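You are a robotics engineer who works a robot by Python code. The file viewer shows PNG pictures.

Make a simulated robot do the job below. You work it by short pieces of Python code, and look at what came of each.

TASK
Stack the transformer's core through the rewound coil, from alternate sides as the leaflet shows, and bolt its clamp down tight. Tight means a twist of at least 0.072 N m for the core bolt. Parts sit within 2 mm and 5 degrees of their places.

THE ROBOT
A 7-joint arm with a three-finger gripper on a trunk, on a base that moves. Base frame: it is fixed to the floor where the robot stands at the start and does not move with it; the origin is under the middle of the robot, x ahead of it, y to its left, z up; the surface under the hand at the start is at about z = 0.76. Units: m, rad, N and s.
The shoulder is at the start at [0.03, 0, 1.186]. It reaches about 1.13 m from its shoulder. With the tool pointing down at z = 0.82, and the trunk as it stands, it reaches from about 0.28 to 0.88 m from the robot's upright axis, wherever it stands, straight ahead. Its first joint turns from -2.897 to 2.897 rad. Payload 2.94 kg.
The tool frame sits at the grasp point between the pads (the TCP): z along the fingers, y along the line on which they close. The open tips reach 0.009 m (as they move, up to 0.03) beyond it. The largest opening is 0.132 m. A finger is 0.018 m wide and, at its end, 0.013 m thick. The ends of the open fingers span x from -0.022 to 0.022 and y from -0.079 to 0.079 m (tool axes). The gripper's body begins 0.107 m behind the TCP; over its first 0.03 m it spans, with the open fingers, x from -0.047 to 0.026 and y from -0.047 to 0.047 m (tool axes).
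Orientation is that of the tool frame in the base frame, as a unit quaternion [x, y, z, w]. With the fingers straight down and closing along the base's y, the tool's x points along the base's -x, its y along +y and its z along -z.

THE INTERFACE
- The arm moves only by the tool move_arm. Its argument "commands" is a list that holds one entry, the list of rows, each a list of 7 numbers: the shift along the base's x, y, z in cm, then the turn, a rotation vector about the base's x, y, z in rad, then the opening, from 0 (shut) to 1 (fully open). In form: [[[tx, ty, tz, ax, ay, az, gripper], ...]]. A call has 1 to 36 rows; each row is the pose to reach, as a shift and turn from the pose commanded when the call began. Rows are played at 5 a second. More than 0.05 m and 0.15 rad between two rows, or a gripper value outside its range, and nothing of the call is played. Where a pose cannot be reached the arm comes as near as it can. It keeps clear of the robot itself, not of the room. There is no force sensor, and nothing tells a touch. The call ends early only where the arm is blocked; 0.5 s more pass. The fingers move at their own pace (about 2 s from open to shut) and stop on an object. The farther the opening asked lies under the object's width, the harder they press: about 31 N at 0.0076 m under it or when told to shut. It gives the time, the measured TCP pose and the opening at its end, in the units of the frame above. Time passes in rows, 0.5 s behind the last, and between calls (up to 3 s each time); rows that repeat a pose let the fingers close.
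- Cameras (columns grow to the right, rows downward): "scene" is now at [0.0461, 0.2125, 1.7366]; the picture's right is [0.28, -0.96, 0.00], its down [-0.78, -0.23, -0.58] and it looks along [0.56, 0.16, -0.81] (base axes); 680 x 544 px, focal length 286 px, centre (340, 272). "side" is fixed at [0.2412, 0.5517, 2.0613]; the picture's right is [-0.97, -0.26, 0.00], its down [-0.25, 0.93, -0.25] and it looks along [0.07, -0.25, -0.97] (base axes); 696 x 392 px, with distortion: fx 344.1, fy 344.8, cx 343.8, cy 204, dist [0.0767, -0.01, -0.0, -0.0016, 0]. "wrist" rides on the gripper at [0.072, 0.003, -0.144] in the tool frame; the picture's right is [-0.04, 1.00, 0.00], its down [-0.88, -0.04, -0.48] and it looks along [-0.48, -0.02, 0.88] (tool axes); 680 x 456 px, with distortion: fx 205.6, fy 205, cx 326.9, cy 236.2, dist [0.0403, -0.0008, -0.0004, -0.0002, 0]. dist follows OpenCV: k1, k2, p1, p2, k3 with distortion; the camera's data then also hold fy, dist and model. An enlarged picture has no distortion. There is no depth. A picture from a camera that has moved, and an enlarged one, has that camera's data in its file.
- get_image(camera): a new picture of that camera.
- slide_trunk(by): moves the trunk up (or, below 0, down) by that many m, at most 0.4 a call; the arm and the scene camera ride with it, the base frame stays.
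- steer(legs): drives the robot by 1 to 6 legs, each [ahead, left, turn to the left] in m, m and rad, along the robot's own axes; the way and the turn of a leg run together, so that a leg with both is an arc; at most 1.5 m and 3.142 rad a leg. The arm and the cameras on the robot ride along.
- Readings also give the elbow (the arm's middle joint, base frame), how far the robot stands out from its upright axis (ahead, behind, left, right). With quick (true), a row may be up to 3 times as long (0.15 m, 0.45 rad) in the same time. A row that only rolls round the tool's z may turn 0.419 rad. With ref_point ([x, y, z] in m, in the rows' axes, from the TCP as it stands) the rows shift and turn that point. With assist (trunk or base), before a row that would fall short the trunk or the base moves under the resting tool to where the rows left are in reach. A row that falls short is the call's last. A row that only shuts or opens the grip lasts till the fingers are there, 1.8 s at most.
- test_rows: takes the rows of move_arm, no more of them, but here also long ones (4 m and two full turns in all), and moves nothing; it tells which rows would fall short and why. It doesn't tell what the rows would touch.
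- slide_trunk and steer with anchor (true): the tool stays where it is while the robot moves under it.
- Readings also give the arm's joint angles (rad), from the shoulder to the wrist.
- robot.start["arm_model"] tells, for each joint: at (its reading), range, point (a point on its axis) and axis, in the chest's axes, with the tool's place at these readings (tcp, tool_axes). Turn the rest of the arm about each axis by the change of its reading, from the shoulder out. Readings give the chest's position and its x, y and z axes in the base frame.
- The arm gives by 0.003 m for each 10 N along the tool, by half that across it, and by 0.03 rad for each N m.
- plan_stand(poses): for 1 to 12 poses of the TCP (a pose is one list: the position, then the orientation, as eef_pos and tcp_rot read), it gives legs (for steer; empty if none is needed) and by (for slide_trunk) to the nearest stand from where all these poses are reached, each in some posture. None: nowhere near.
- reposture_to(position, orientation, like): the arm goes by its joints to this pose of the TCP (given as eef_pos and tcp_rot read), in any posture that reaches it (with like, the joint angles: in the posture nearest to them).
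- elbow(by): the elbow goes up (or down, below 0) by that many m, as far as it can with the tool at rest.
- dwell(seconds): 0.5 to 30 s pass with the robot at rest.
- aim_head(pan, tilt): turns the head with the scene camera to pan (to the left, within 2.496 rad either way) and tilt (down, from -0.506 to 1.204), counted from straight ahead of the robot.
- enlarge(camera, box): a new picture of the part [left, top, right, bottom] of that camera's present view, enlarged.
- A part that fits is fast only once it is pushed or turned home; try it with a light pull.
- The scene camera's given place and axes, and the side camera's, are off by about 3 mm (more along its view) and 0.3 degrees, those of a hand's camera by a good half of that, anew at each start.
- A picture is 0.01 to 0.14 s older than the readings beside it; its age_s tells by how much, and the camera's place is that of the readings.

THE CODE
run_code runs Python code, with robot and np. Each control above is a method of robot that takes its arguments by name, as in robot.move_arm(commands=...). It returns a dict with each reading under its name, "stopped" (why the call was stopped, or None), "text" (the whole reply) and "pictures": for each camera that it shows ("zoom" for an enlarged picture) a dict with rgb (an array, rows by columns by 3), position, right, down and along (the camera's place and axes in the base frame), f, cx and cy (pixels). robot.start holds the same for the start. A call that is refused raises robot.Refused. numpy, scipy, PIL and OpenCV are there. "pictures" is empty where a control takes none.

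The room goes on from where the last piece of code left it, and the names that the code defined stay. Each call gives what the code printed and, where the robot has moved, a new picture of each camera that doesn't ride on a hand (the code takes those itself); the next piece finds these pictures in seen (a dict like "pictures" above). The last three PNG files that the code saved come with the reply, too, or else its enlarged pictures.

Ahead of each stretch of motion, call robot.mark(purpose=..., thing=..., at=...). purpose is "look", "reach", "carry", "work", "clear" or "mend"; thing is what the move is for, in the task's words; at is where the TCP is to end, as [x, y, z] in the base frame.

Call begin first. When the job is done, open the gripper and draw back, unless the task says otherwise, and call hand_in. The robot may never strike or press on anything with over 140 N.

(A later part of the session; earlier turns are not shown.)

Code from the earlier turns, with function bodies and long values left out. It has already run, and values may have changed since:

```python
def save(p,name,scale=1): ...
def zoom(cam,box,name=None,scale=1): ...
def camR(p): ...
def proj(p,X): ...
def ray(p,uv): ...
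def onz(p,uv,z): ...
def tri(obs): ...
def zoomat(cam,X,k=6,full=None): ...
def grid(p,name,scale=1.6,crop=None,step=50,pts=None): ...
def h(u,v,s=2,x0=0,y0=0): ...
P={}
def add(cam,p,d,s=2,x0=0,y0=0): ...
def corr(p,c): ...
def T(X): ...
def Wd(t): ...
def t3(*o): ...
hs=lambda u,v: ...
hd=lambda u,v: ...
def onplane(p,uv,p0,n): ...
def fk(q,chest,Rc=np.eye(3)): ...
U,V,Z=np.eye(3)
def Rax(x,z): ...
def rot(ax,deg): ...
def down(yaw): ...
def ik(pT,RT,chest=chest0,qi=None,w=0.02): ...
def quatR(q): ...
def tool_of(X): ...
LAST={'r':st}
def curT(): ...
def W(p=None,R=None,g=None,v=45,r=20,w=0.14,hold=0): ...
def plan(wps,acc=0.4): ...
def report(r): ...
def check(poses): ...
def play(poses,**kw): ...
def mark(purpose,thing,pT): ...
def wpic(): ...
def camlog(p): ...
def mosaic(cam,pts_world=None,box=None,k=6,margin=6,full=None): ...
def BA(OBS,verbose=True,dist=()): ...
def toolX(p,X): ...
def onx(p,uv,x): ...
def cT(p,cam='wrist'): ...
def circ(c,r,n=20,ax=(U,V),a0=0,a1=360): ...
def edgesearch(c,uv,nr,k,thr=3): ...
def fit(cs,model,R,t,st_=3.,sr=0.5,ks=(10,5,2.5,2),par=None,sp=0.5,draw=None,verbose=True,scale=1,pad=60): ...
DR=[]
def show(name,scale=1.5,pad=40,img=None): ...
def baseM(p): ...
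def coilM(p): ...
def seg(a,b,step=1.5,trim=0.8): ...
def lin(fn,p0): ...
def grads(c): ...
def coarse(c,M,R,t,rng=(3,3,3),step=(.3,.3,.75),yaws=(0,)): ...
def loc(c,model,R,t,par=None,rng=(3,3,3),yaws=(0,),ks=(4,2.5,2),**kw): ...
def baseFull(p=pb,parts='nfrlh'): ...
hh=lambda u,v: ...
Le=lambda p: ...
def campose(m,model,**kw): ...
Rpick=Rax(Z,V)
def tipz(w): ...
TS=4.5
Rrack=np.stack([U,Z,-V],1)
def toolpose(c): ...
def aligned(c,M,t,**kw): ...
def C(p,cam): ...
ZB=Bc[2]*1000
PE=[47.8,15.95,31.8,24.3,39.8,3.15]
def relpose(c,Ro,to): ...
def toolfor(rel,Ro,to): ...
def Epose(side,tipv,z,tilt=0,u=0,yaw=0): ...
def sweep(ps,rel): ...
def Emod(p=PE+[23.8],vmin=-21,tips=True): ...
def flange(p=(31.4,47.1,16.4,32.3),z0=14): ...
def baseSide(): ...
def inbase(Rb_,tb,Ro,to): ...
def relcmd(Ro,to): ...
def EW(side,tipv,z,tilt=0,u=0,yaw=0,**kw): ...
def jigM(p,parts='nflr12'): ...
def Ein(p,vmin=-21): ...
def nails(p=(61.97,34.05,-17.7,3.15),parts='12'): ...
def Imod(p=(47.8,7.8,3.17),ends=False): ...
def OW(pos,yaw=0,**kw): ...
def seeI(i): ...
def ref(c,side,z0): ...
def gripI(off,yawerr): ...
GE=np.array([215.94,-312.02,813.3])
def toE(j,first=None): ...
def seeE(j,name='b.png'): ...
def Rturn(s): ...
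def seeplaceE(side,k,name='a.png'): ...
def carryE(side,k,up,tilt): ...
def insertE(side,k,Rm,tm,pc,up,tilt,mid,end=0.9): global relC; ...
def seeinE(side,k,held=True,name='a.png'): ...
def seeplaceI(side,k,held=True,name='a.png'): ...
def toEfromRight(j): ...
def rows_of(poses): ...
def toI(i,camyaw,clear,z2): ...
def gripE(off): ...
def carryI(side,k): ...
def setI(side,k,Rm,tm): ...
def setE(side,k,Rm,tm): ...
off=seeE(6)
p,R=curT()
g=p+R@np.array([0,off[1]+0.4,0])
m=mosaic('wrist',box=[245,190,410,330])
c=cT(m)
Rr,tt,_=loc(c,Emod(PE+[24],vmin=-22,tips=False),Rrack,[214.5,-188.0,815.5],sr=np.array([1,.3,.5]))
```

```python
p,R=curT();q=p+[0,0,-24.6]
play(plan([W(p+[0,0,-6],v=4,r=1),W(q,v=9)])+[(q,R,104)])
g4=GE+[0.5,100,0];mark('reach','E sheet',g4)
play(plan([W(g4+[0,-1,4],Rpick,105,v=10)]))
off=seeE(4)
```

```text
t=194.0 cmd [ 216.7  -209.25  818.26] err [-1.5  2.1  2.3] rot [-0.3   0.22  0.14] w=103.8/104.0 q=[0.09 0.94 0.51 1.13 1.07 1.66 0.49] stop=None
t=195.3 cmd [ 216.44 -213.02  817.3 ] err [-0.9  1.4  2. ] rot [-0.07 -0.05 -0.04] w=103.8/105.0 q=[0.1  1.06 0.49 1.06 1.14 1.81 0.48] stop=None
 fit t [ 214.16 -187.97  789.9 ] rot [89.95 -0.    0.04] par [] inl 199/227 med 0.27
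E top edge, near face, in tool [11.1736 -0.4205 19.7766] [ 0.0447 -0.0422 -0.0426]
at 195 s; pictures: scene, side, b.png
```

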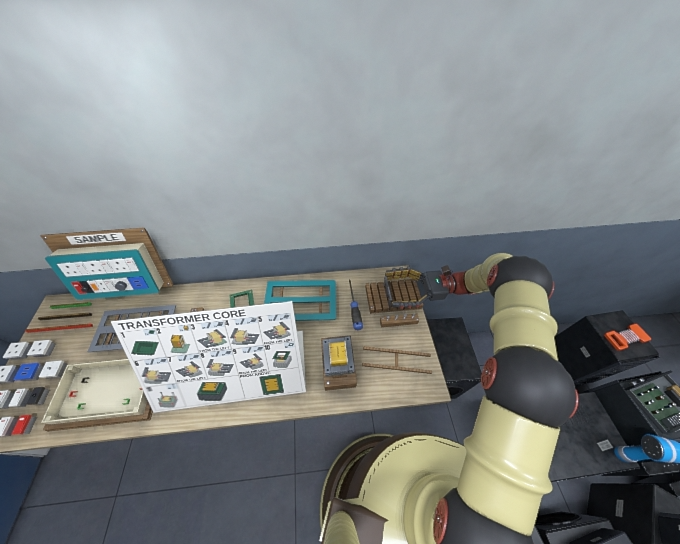

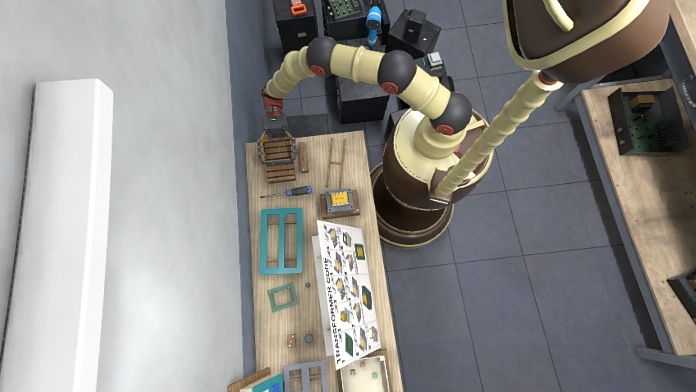

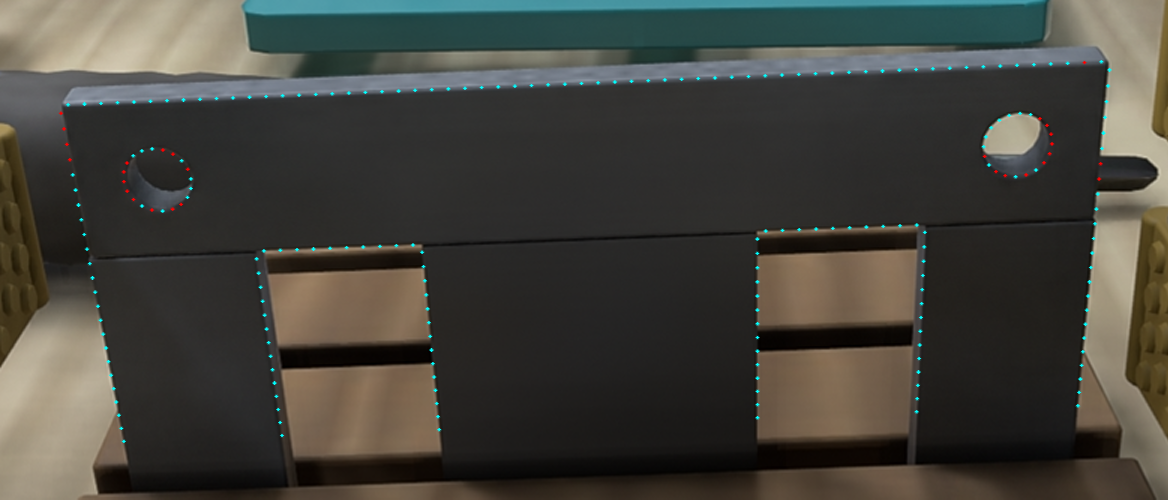

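```python
p,R=curT();g=p+R@np.array([off[0]-16,off[1]+0.4,off[2]-19.1])
play(plan([W(g,Rpick,103,v=10)])+[(g,Rpick,90)]);assert 0.094<LAST['r']['width']<0.0975
mSD=mosaic('wrist',box=[200,170,440,300]);cSD=cT(mSD)
ps=carryE(1,6,2.0,0.5);t=check(ps)['text'];assert t.startswith('every'),t
play(ps);Rm,tm,pc=seeplaceE(1,6)
```

```text
t=196.8 cmd [ 216.42 -212.34  812.47] err [-1.9  2.3  1.7] rot [-0.16  0.09 -0.04] w=96.1/90.0 q=[0.1  1.06 0.49 1.06 1.14 1.81 0.47] stop=None
t=201.3 cmd [  0.9   75.09 874.39] err [-2.3  1.4  1.9] rot [ 0.01  0.07 -0.2 ] w=96.1/90.0 q=[-0.96  0.09  0.51  1.96  0.01  0.57  2.13] stop=None
 fit t [ -0.84  -1.99 821.34] rot [ 0.13  0.06 -0.01] par [-0.17  0.99] inl 171/211 med 0.26
 fit t [ -2.77  50.85 850.39] rot [ 0.45  0.01 -0.22] par [] inl 257/352 med 0.32
 E in tool [15.643  -0.5549 19.6017] [-0.0268 -0.0568 -0.054 ]
tips [-2.0547 28.9075  1.7899] rot [ 0.3253 -0.0439 -0.2142] coil [-0.1689  0.9918] bias [-2.2433  2.0168  2.0337]
at 201 s; pictures: scene, side, a.png
```

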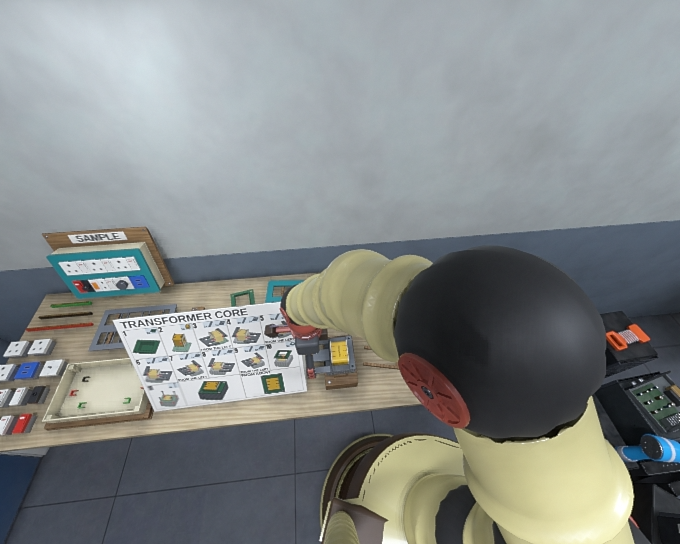

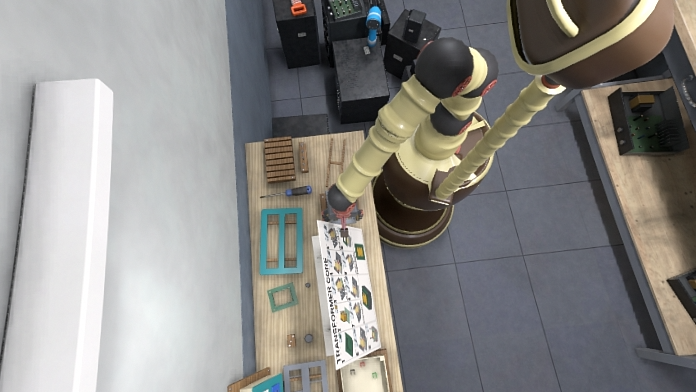

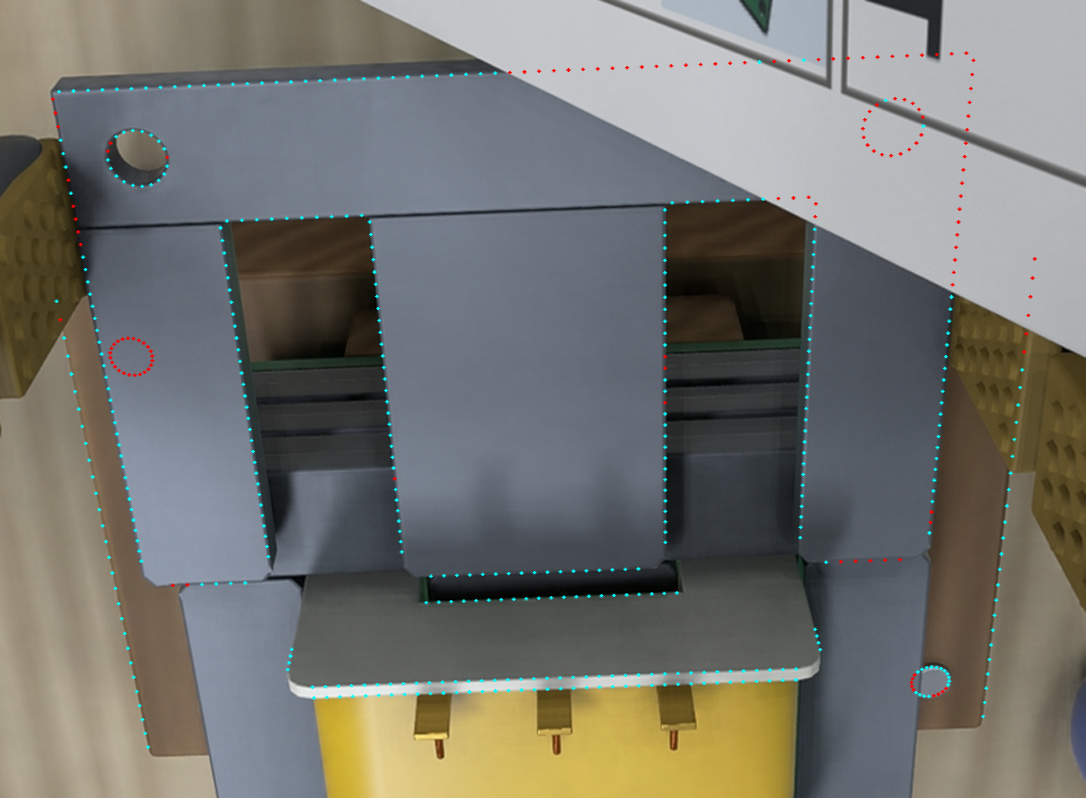

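```python
relC=relcmd(Rm,tm);z6=ZB+6*TS
play(plan([EW(1,28,z6+0.5,0.6,pc[0],v=2.0,r=0.5),EW(1,25.6,z6-0.2,0.6,pc[0],v=2.0)]))
Rm,tm,pc=seeplaceE(1,6)
m2=zoom('wrist',[290,245,365,295]);s2=zoomat('scene',Wd([0,30,850]))
```

```text
t=202.3 cmd [  2.63  71.68 872.61] err [-1.8  1.8  2.5] rot [-0.24  0.18 -0.16] w=96.1/90.0 q=[-0.94  0.09  0.51  1.96  0.02  0.57  2.11] stop=None
 fit t [ -1.24  -0.35 823.94] rot [ 0.06 -0.1   0.14] par [0.09 0.75] inl 177/211 med 0.21
 fit t [  0.07  48.42 851.29] rot [0.53 0.2  0.12] par [] inl 265/352 med 0.34
 E in tool [15.614  -0.5138 19.6532] [ 0.032  -0.0766 -0.0267]
tips [ 1.4603 24.7939  0.1022] rot [ 0.474   0.2953 -0.0182] coil [0.0879 0.7491] bias [-0.5293  1.2697  2.2814]
at 202 s; pictures: scene, side, a.png
```

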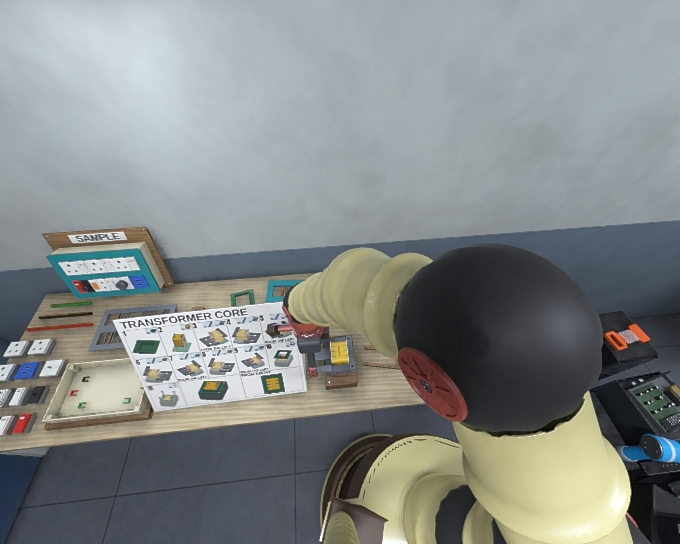

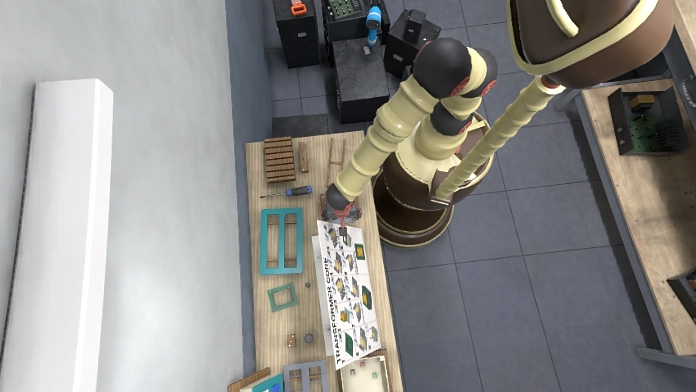

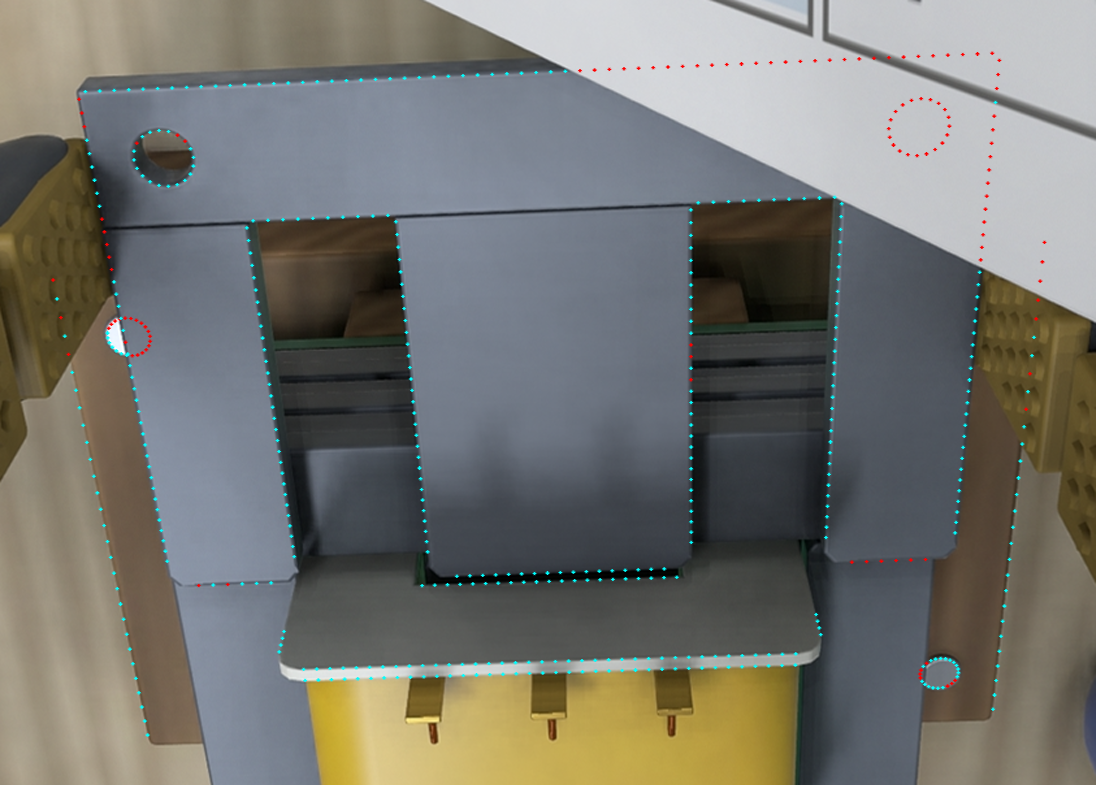

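```python
p,R=curT();q=p+[-1.2,0.3,-0.35];R2=rot(V,-0.15)@R
play([(q,R2,90),(q,R2,90)])
Rm,tm,pc=seeplaceE(1,6)
```

```text
t=203.0 cmd [  1.43  71.98 872.26] err [-1.6  0.2  2.4] rot [-0.17  0.24 -0.16] w=96.1/90.0 q=[-0.95  0.09  0.51  1.96  0.02  0.57  2.12] stop=None
 fit t [ -0.06  -2.11 824.13] rot [ 0.01 -0.03  0.1 ] par [0.04 0.95] inl 174/211 med 0.15
 fit t [ -0.9   46.87 851.43] rot [0.3  0.21 0.16] par [] inl 267/352 med 0.30
 E in tool [15.6066 -0.5624 19.7219] [ 0.0281 -0.1712 -0.0761]
tips [-0.7189 24.9884  0.17  ] rot [0.2944 0.2442 0.0606] coil [0.0386 0.9528] bias [-1.5651  1.2082  2.591 ]
at 203 s; pictures: scene, side, a.png
```

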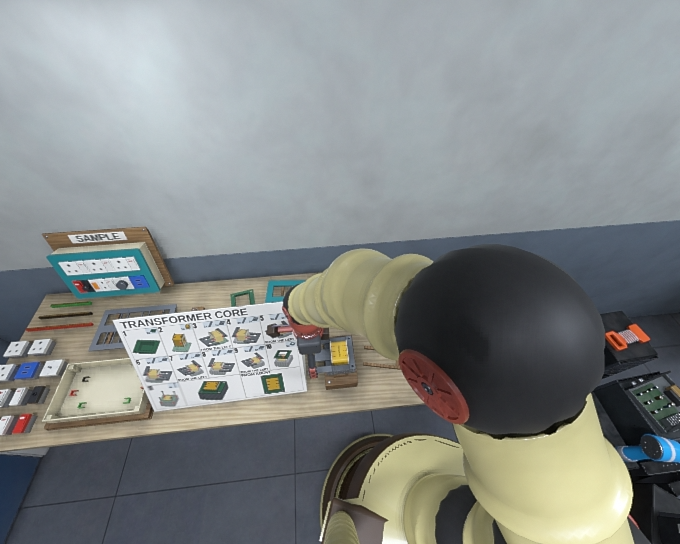

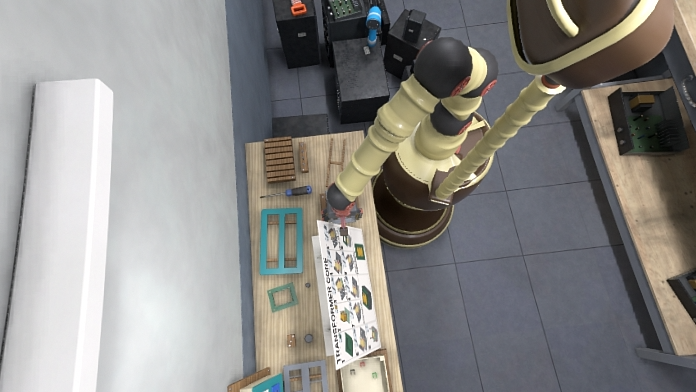

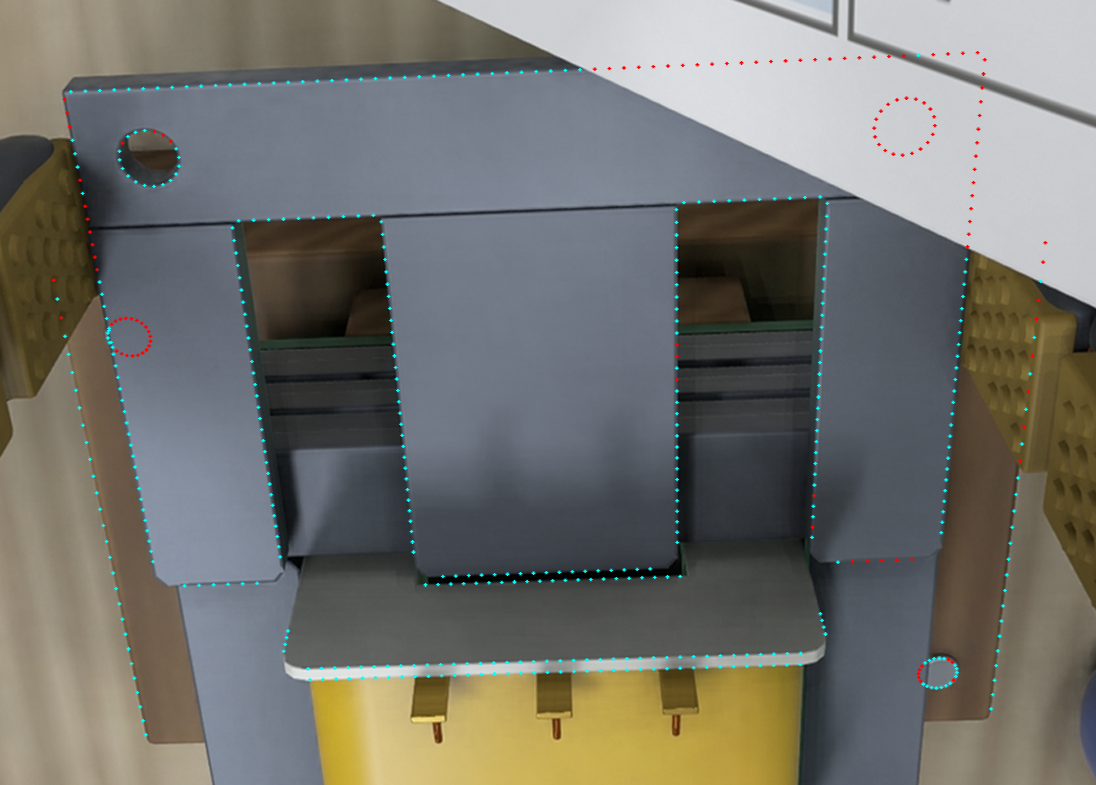

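```python
p,R=curT()
play([(p+[0.2,-1.0,-0.2],R,90),(p+[0.25,-3,-0.2],R,90),(p+[0.25,-6,-0.2],R,90)])
Rm,tm,pc=seeplaceE(1,6)
```

```text
t=204.0 cmd [  1.68  65.98 872.06] err [-1.2  1.2  1.6] rot [-0.36  0.11 -0.  ] w=96.1/90.0 q=[-0.94  0.09  0.51  1.97  0.01  0.56  2.11] stop=None
 fit t [ -0.7    0.05 821.86] rot [-0.17 -0.07  0.15] par [0.06 0.67] inl 172/211 med 0.15
 fit t [ -1.31  43.52 848.9 ] rot [0.69 0.   0.22] par [] inl 276/352 med 0.43
 E in tool [15.7388 -0.5498 19.3658] [ 0.0024  0.3163 -0.0472]
tips [-0.4337 19.3871 -0.1954] rot [0.8584 0.0697 0.0695] coil [0.0633 0.6732] bias [-1.6079  1.4076  2.6775]
at 204 s; pictures: scene, side, a.png
```

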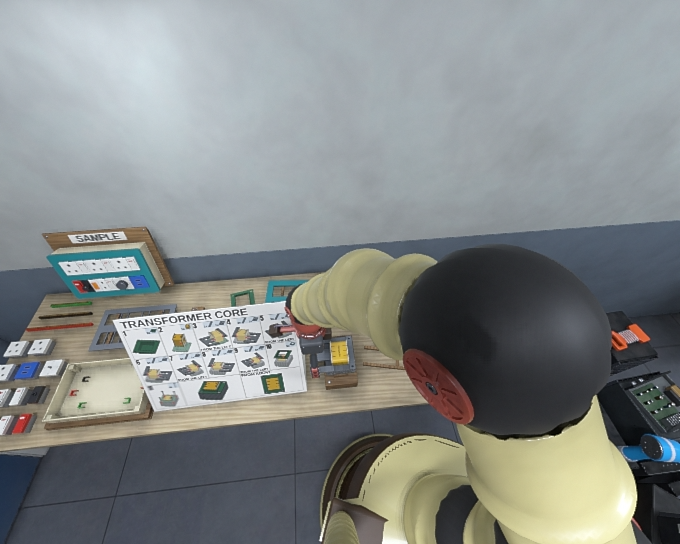

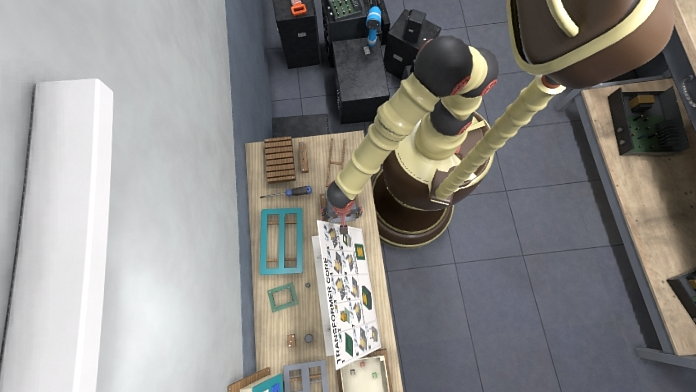

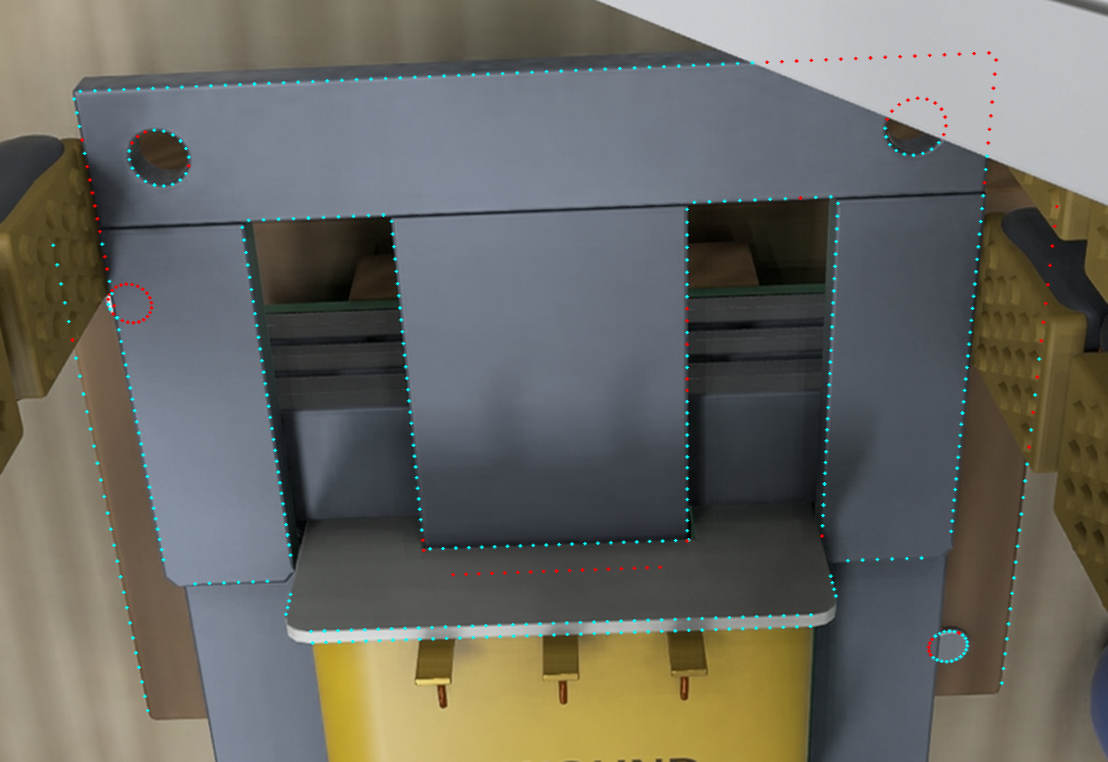

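```python
p,R=curT();R2=rot(U,-0.25)@R
play(plan([W(p+[0.1,-12,-0.05],v=6,r=2),W(p+[0.15,-34,-0.1],R2,v=8,r=2),W(p+[0.15,-42.6,-0.1],R2,v=5)]))
Rm,tm=seeinE(1,6)
```

```text
t=205.8 cmd [  1.83  23.38 871.96] err [-1.7  1.6  2.6] rot [-0.02  0.17 -0.07] w=96.1/90.0 q=[-0.85  0.04  0.52  2.02  0.02  0.55  2.02] stop=None
 fit t [  0.25  -0.25 822.24] rot [-0.24 -0.12  0.18] par [0.07 0.22] inl 177/219 med 0.21
 fit t [  0.14   0.11 849.13] rot [0.49 0.06 0.19] par [] inl 190/211 med 0.21
 E in tool [15.7392 -0.5892 19.6276]
E vs place [-0.0488  0.2392 -0.1097] rot [0.7275 0.1798 0.004 ] coil [0.0678 0.2219] bias [-1.1944  0.7887  2.6062]
at 206 s; pictures: scene, side, a.png
```

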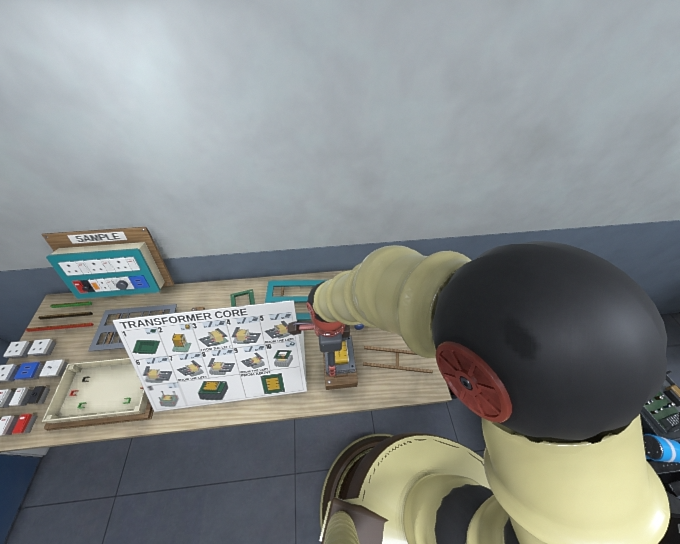

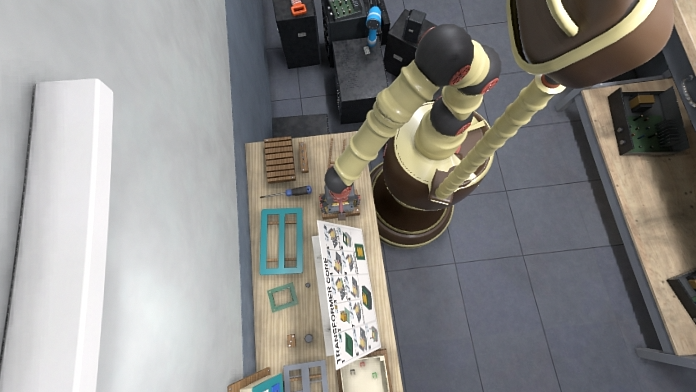

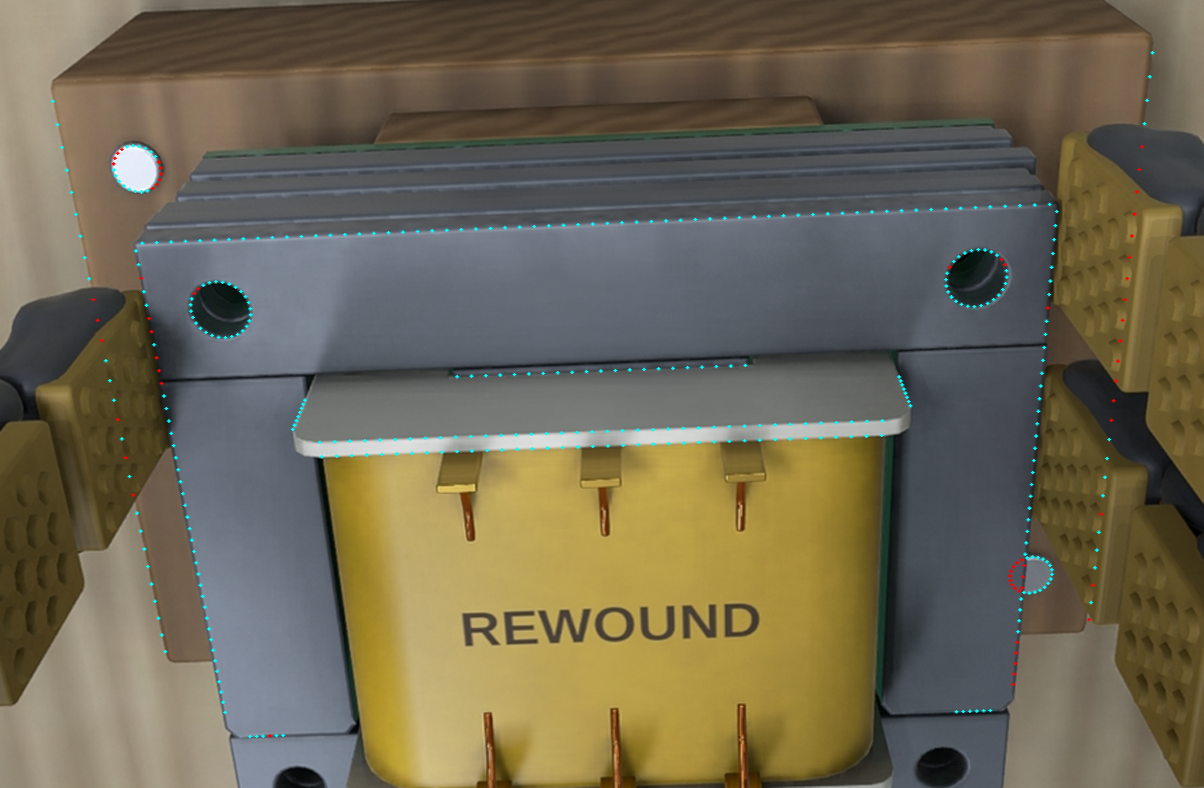

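```python
p,R=curT();q=p+[0,-0.1,-0.4]
play([(q,R,90),(q,R,105)])
Rm,tm=seeinE(1,6,False)
s2=zoomat('scene',Wd([0,0,840]));s3=zoomat('side',Wd([245,312,770]));s4=zoomat('scene',Wd([245,312,770]))
grid(s2,'b.png',1.6);grid(s3,'c.png',1.6)
```

```text
t=206.6 cmd [  1.83  23.28 871.56] err [-1.6  0.5  1.7] rot [ 0.01  0.33 -0.16] w=104.9/105.0 q=[-0.85  0.05  0.52  2.02  0.02  0.55  2.02] stop=None
 fit t [ -0.61  -0.62 824.25] rot [-0.19 -0.06  0.24] par [-0.08  0.37] inl 174/219 med 0.22
 fit t [ -0.88  -0.57 850.64] rot [-0.18 -0.06  0.24] par [] inl 199/211 med 0.21
E vs place [-0.2405 -0.0311 -0.6091] rot [ 0.0042 -0.0032 -0.0047] coil [-0.0771  0.374 ] bias [-1.4312  0.5067  2.3253]
at 207 s; pictures: scene, side, a.png, b.png, c.png
```

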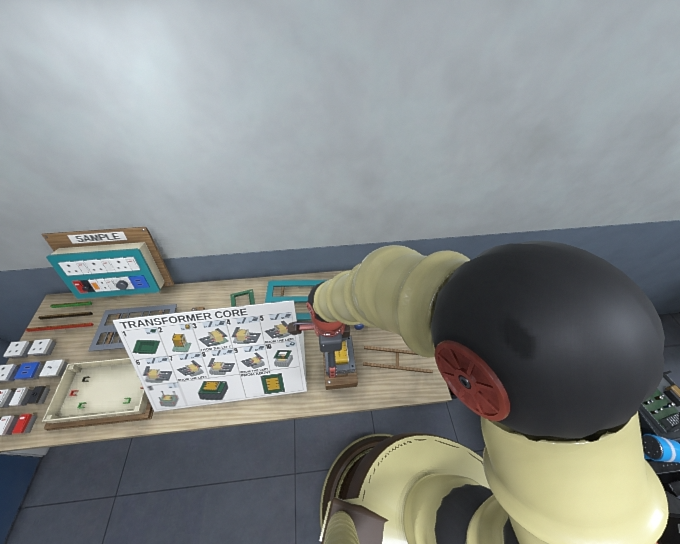

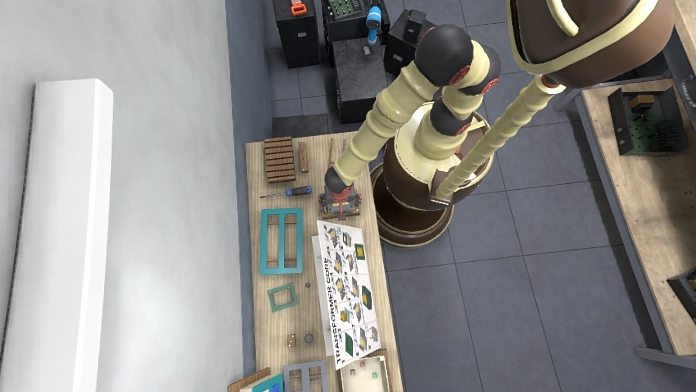

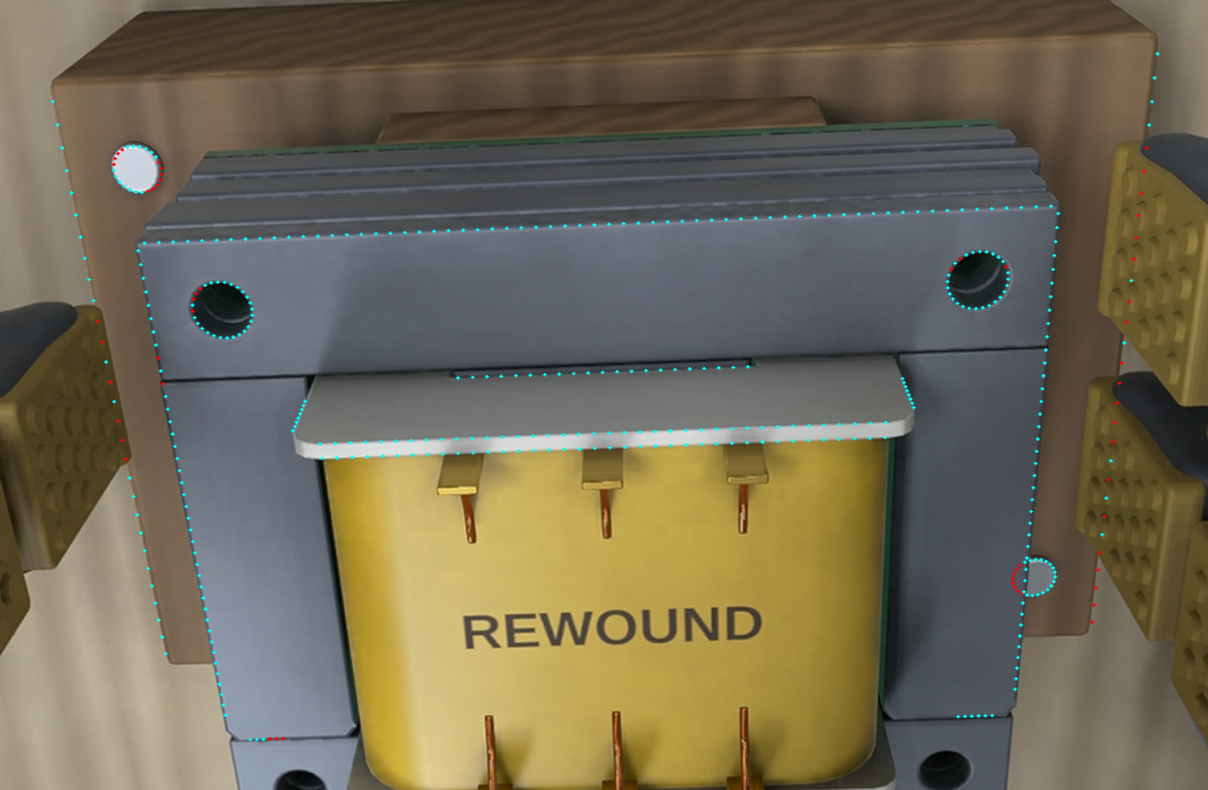

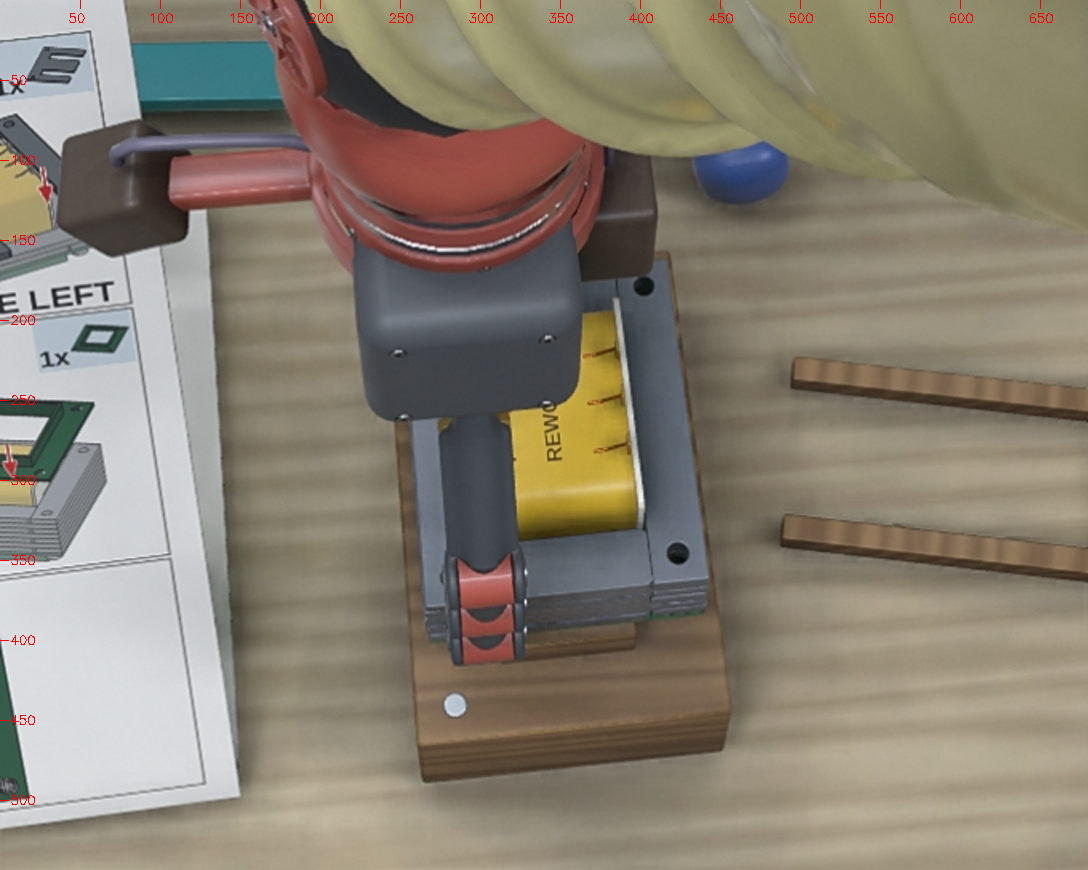

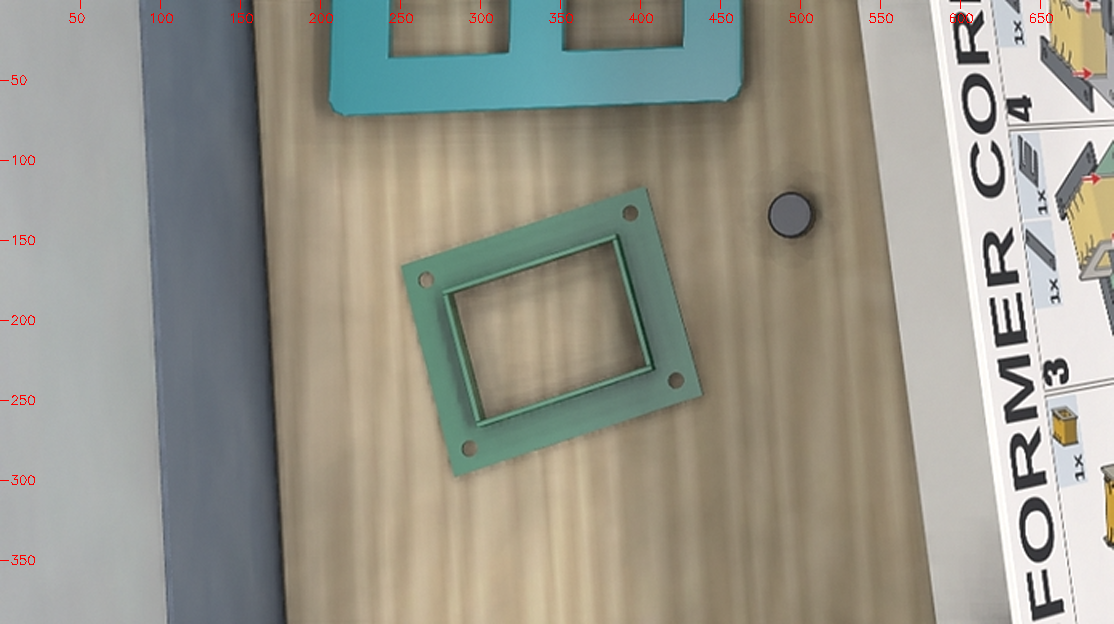

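```python
print({k:T(v).round(1).tolist() for k,v in P.items()})
print(robot.start['arm_model']);print({k:v for k,v in LAST['r'].items() if k not in('pictures',)})
```

```text
{'hFL': [40.0, 32.1, 823.3], 'hFR': [40.0, -32.1, 823.4], 'hNR': [-40.0, -32.0, 823.2], 'hNL': [-40.1, 32.0, 823.1], 'pFL': [31.9, 23.9, 823.5], 'pFR': [31.8, -23.8, 823.2], 'pNR': [-31.5, -23.7, 823.2], 'pNL': [-31.6, 24.0, 823.4], 'cFL': [48.0, 39.9, 823.5], 'cNR': [-47.8, -39.9, 823.0], 'cNL': [-47.7, 39.8, 822.5], 'cFR': [47.8, -39.8, 823.4], 'leaf_topR': [81.0, 86.7, 1017.1], 'leaf_botR': [-70.4, 80.4, 746.3], 'leaf_topL': [70.8, 504.0, 1024.0], 'leaf_botL': [-81.6, 502.5, 761.2], 'tab_NR': [-135.4, -307.6, 754.8], 'tab_FR': [348.8, -310.9, 757.8], 'nailB_FR': [62.4, -33.9, 805.8], 'nailB_NL': [-61.7, 34.1, 805.3], 'b1': [120.3, -172.8, 807.9], 'b2': [120.0, -200.6, 808.0], 'b3': [120.0, -228.5, 808.1], 'b4': [120.2, -256.7, 807.5], 'nl': [127.2, -158.8, 786.8], 'nr': [113.1, -270.7, 786.7], 'rn': [170.9, -130.7, 789.1], 'E1n': [167.4, -139.8, 829.8], 'E1f': [262.8, -139.8, 829.8], 'E7n': [167.5, -289.6, 829.8], 'E2n': [167.5, -164.7, 829.7], 'E2f': [262.7, -164.8, 829.8], 'E4n': [167.4, -214.5, 829.5], 'E4f': [262.5, -214.7, 830.2], 'E6n': [167.5, -264.5, 829.9], 'E6f': [262.7, -264.6, 829.9], 'I1f': [53.5, -97.4, 774.3], 'I1n': [-24.6, -80.3, 774.4], 'I2f': [46.8, -127.7, 774.2], 'I2n': [-31.2, -110.6, 774.6], 'I3f': [40.0, -157.9, 774.2], 'I3n': [-37.9, -140.8, 774.1], 'I4f': [33.6, -188.2, 774.0], 'I4n': [-44.4, -171.0, 774.4], 'I5f': [27.0, -218.5, 774.0], 'I5n': [-51.1, -201.3, 774.5], 'I6f': [20.3, -248.6, 774.4], 'I6n': [-57.7, -231.6, 774.4], 'I7f': [13.7, -279.0, 774.3], 'I7n': [-64.5, -262.0, 774.0], 'kFL': [278.7, 350.8, 763.7], 'kFR': [290.5, 288.1, 763.7], 'kcFL': [285.0, 360.2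, 763.6], 'kcFR': [300.0, 281.7, 763.7], 'pn1': [231.4, 473.7, 774.0], 'pn2': [217.7, 445.6, 773.8], 'pin': [224.5, 459.5, 784.4], 'coFL': [314.9, 488.3, 823.7], 'coFR': [324.2, 444.1, 824.4], 'coNR': [260.0, 429.8, 833.8], 'coNL': [251.6, 474.5, 831.0], 'kNL': [200.3, 335.9, 763.8], 'kcNL': [191.2, 342.4, 763.4], 'kNR': [212.2, 273.1, 763.8], 'kcNR': [206.1, 263.8, 763.6], 'sn1': [348.3, 528.6, 1038.3], 'sn2': [287.7, 528.8, 852.2], 'lt': [79.0, 83.8, 1025.4], 'E7f': [262.7, -289.6, 829.6]}
{'at': [-0.09058, -0.03037, 0.32585, 1.86698, 0.0, 0.97686, 0.09058], 'range': [[-2.86234, 2.86234], [-1.46608, 2.05949], [-0.45379, 1.65806], [0.03491, 2.56563], [-2.86234, 2.86234], [-2.00713, 2.00713], [-3.00197, 3.00197]], 'point': [[0.0266, -0.0012, -0.1768], [0.026, -0.0015, 0.0012], [0.0184, -0.0024, 0.2246], [0.1222, 0.0069, 0.4268], [0.2546, 0.0189, 0.3881], [0.4872, 0.0402, 0.2324], [0.4876, 0.0403, 0.1624]], 'axis': [[0.0034, 0.0012, -1.0], [-0.0904, 0.9959, 0.0009], [-0.0904, 0.9959, 0.0009], [-0.0904, 0.9959, 0.0009], [0.8286, 0.0757, -0.5548], [-0.0904, 0.9959, 0.0009], [0.0058, 0.0015, -1.0]], 'slides': [False, False, False, False, False, False, False], 'tcp': [0.4887, 0.0406, -0.0356], 'tool_axes': [[-1.0, 0.0, -0.0058], [0.0, 1.0, 0.0015], [0.0058, 0.0015, -1.0]]}
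{'stopped': None, 'text': "time_s: 206.6\neef_pos: [0.3353, 0.2506, 0.8733]\ntcp_rot: [0.558, 0.83, 0.001, -0.005]\nwidth: 0.1049\njoint angles: [-0.85, 0.047, 0.525, 2.016, 0.017, 0.548, 2.018]\nelbow: [0.1693, 0.0576, 1.4738]\njoints allow a turn about the tool's z of: [0.873, -4.887]\ntrunk travel left (down, up): [-0.15, 0.39]\nrobot x, y, heading: [0.0286, -0.0697, -0.0]\nstands out: [0.385, 0.294, 0.412, 0.27]\nchest position: [0.0301, -0.0654, 1.0841]\nchest axes: [[1.0, 0.0002, -0.0026], [-0.0002, 1.0, -0.0032], [0.0026, 0.0032, 1.0]]\nhead pan, tilt: [0.283, 0.944]", 'time_s': 206.6, 'eef_pos': [0.3353, 0.2506, 0.8733], 'tcp_rot': [0.558, 0.83, 0.001, -0.005], 'width': 0.1049, 'joint angles': [-0.85, 0.047, 0.525, 2.016, 0.017, 0.548, 2.018], 'elbow': [0.1693, 0.0576, 1.4738], "joints allow a turn about the tool's z of": [0.873, -4.887], 'trunk travel left (down, up)': [-0.15, 0.39], 'robot x, y, heading': [0.0286, -0.0697, -0.0], 'stands out': [0.385, 0.294, 0.412, 0.27], 'chest position': [0.0301, -0.0654, 1.0841], 'chest axes': [[1.0, 0.0002, -0.0026], [-0.0002, 1.0, -0.0032], [0.0026, 0.0032, 1.0]], 'head pan, tilt': [0.283, 0.944]}
at 207 s; pictures: none, as the robot has not moved
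```

```python
def chestnow():
    r=LAST['r'];return np.array(r['chest position'])
def qnow(): return np.array(LAST['r']['joint angles'])
def segd(a,b,c,d,n=60):
    A=a+(b-a)*np.linspace(0,1,n)[:,None];B=c+(d-c)*np.linspace(0,1,n)[:,None];return np.linalg.norm(A[:,None]-B[None],axis=2).min()
LE=(np.array([81,103,1025.]),np.array([71,523,1025.]))
Kc=np.array([245.4,312,763.7])
for a in (0,8):
    R=rot(V,-a)@down(10.7);q,e1,e2=ik(Kc+[0,0,31.5],R,chestnow(),qnow())
    pts=np.array([T(x) for x in fk(q,chestnow())[2]]);print(a,q.round(2),round(e1,1),round(e2,1));print(pts.round(0))
    print('dist',[round(segd(pts[i],pts[i+1],*LE)) for i in range(2,6)])
    print(robot.test_rows(commands=[[list(map(float,x)) for x in rows_of([(np.array([200,0,1000.]),down(-30),70),(Kc+[0,0,31.5],R,70)])]])['text'])
grid(s4,'a.png',1.6)
s5=zoomat('side',Wd([130,200,850]),k=3);grid(s5,'b.png',1.6)
```

```text
0 [-1.04  1.03  0.15  0.95  0.    1.01  0.47] 0.0 0.0
[[-377. -165.  907.]
 [-378. -165. 1085.]
 [-226.  -49. 1201.]
 [ -50.   87. 1248.]
 [  57.  168. 1213.]
 [ 245.  312. 1063.]
 [ 245.  312.  993.]]
dist [259, 189, 134, 169]
every row is in reach
8 [-1.07  0.94  0.21  1.07 -0.12  0.82  0.57] 0.0 0.0
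[[-377. -165.  907.]
 [-378. -165. 1085.]
 [-239.  -52. 1218.]
 [ -68.   88. 1274.]
 [  33.  170. 1229.]
 [ 208.  312. 1061.]
 [ 218.  312.  991.]]
dist [291, 209, 117, 136]
every row is in reach
at 207 s; pictures: scene, side, a.png, b.png
```

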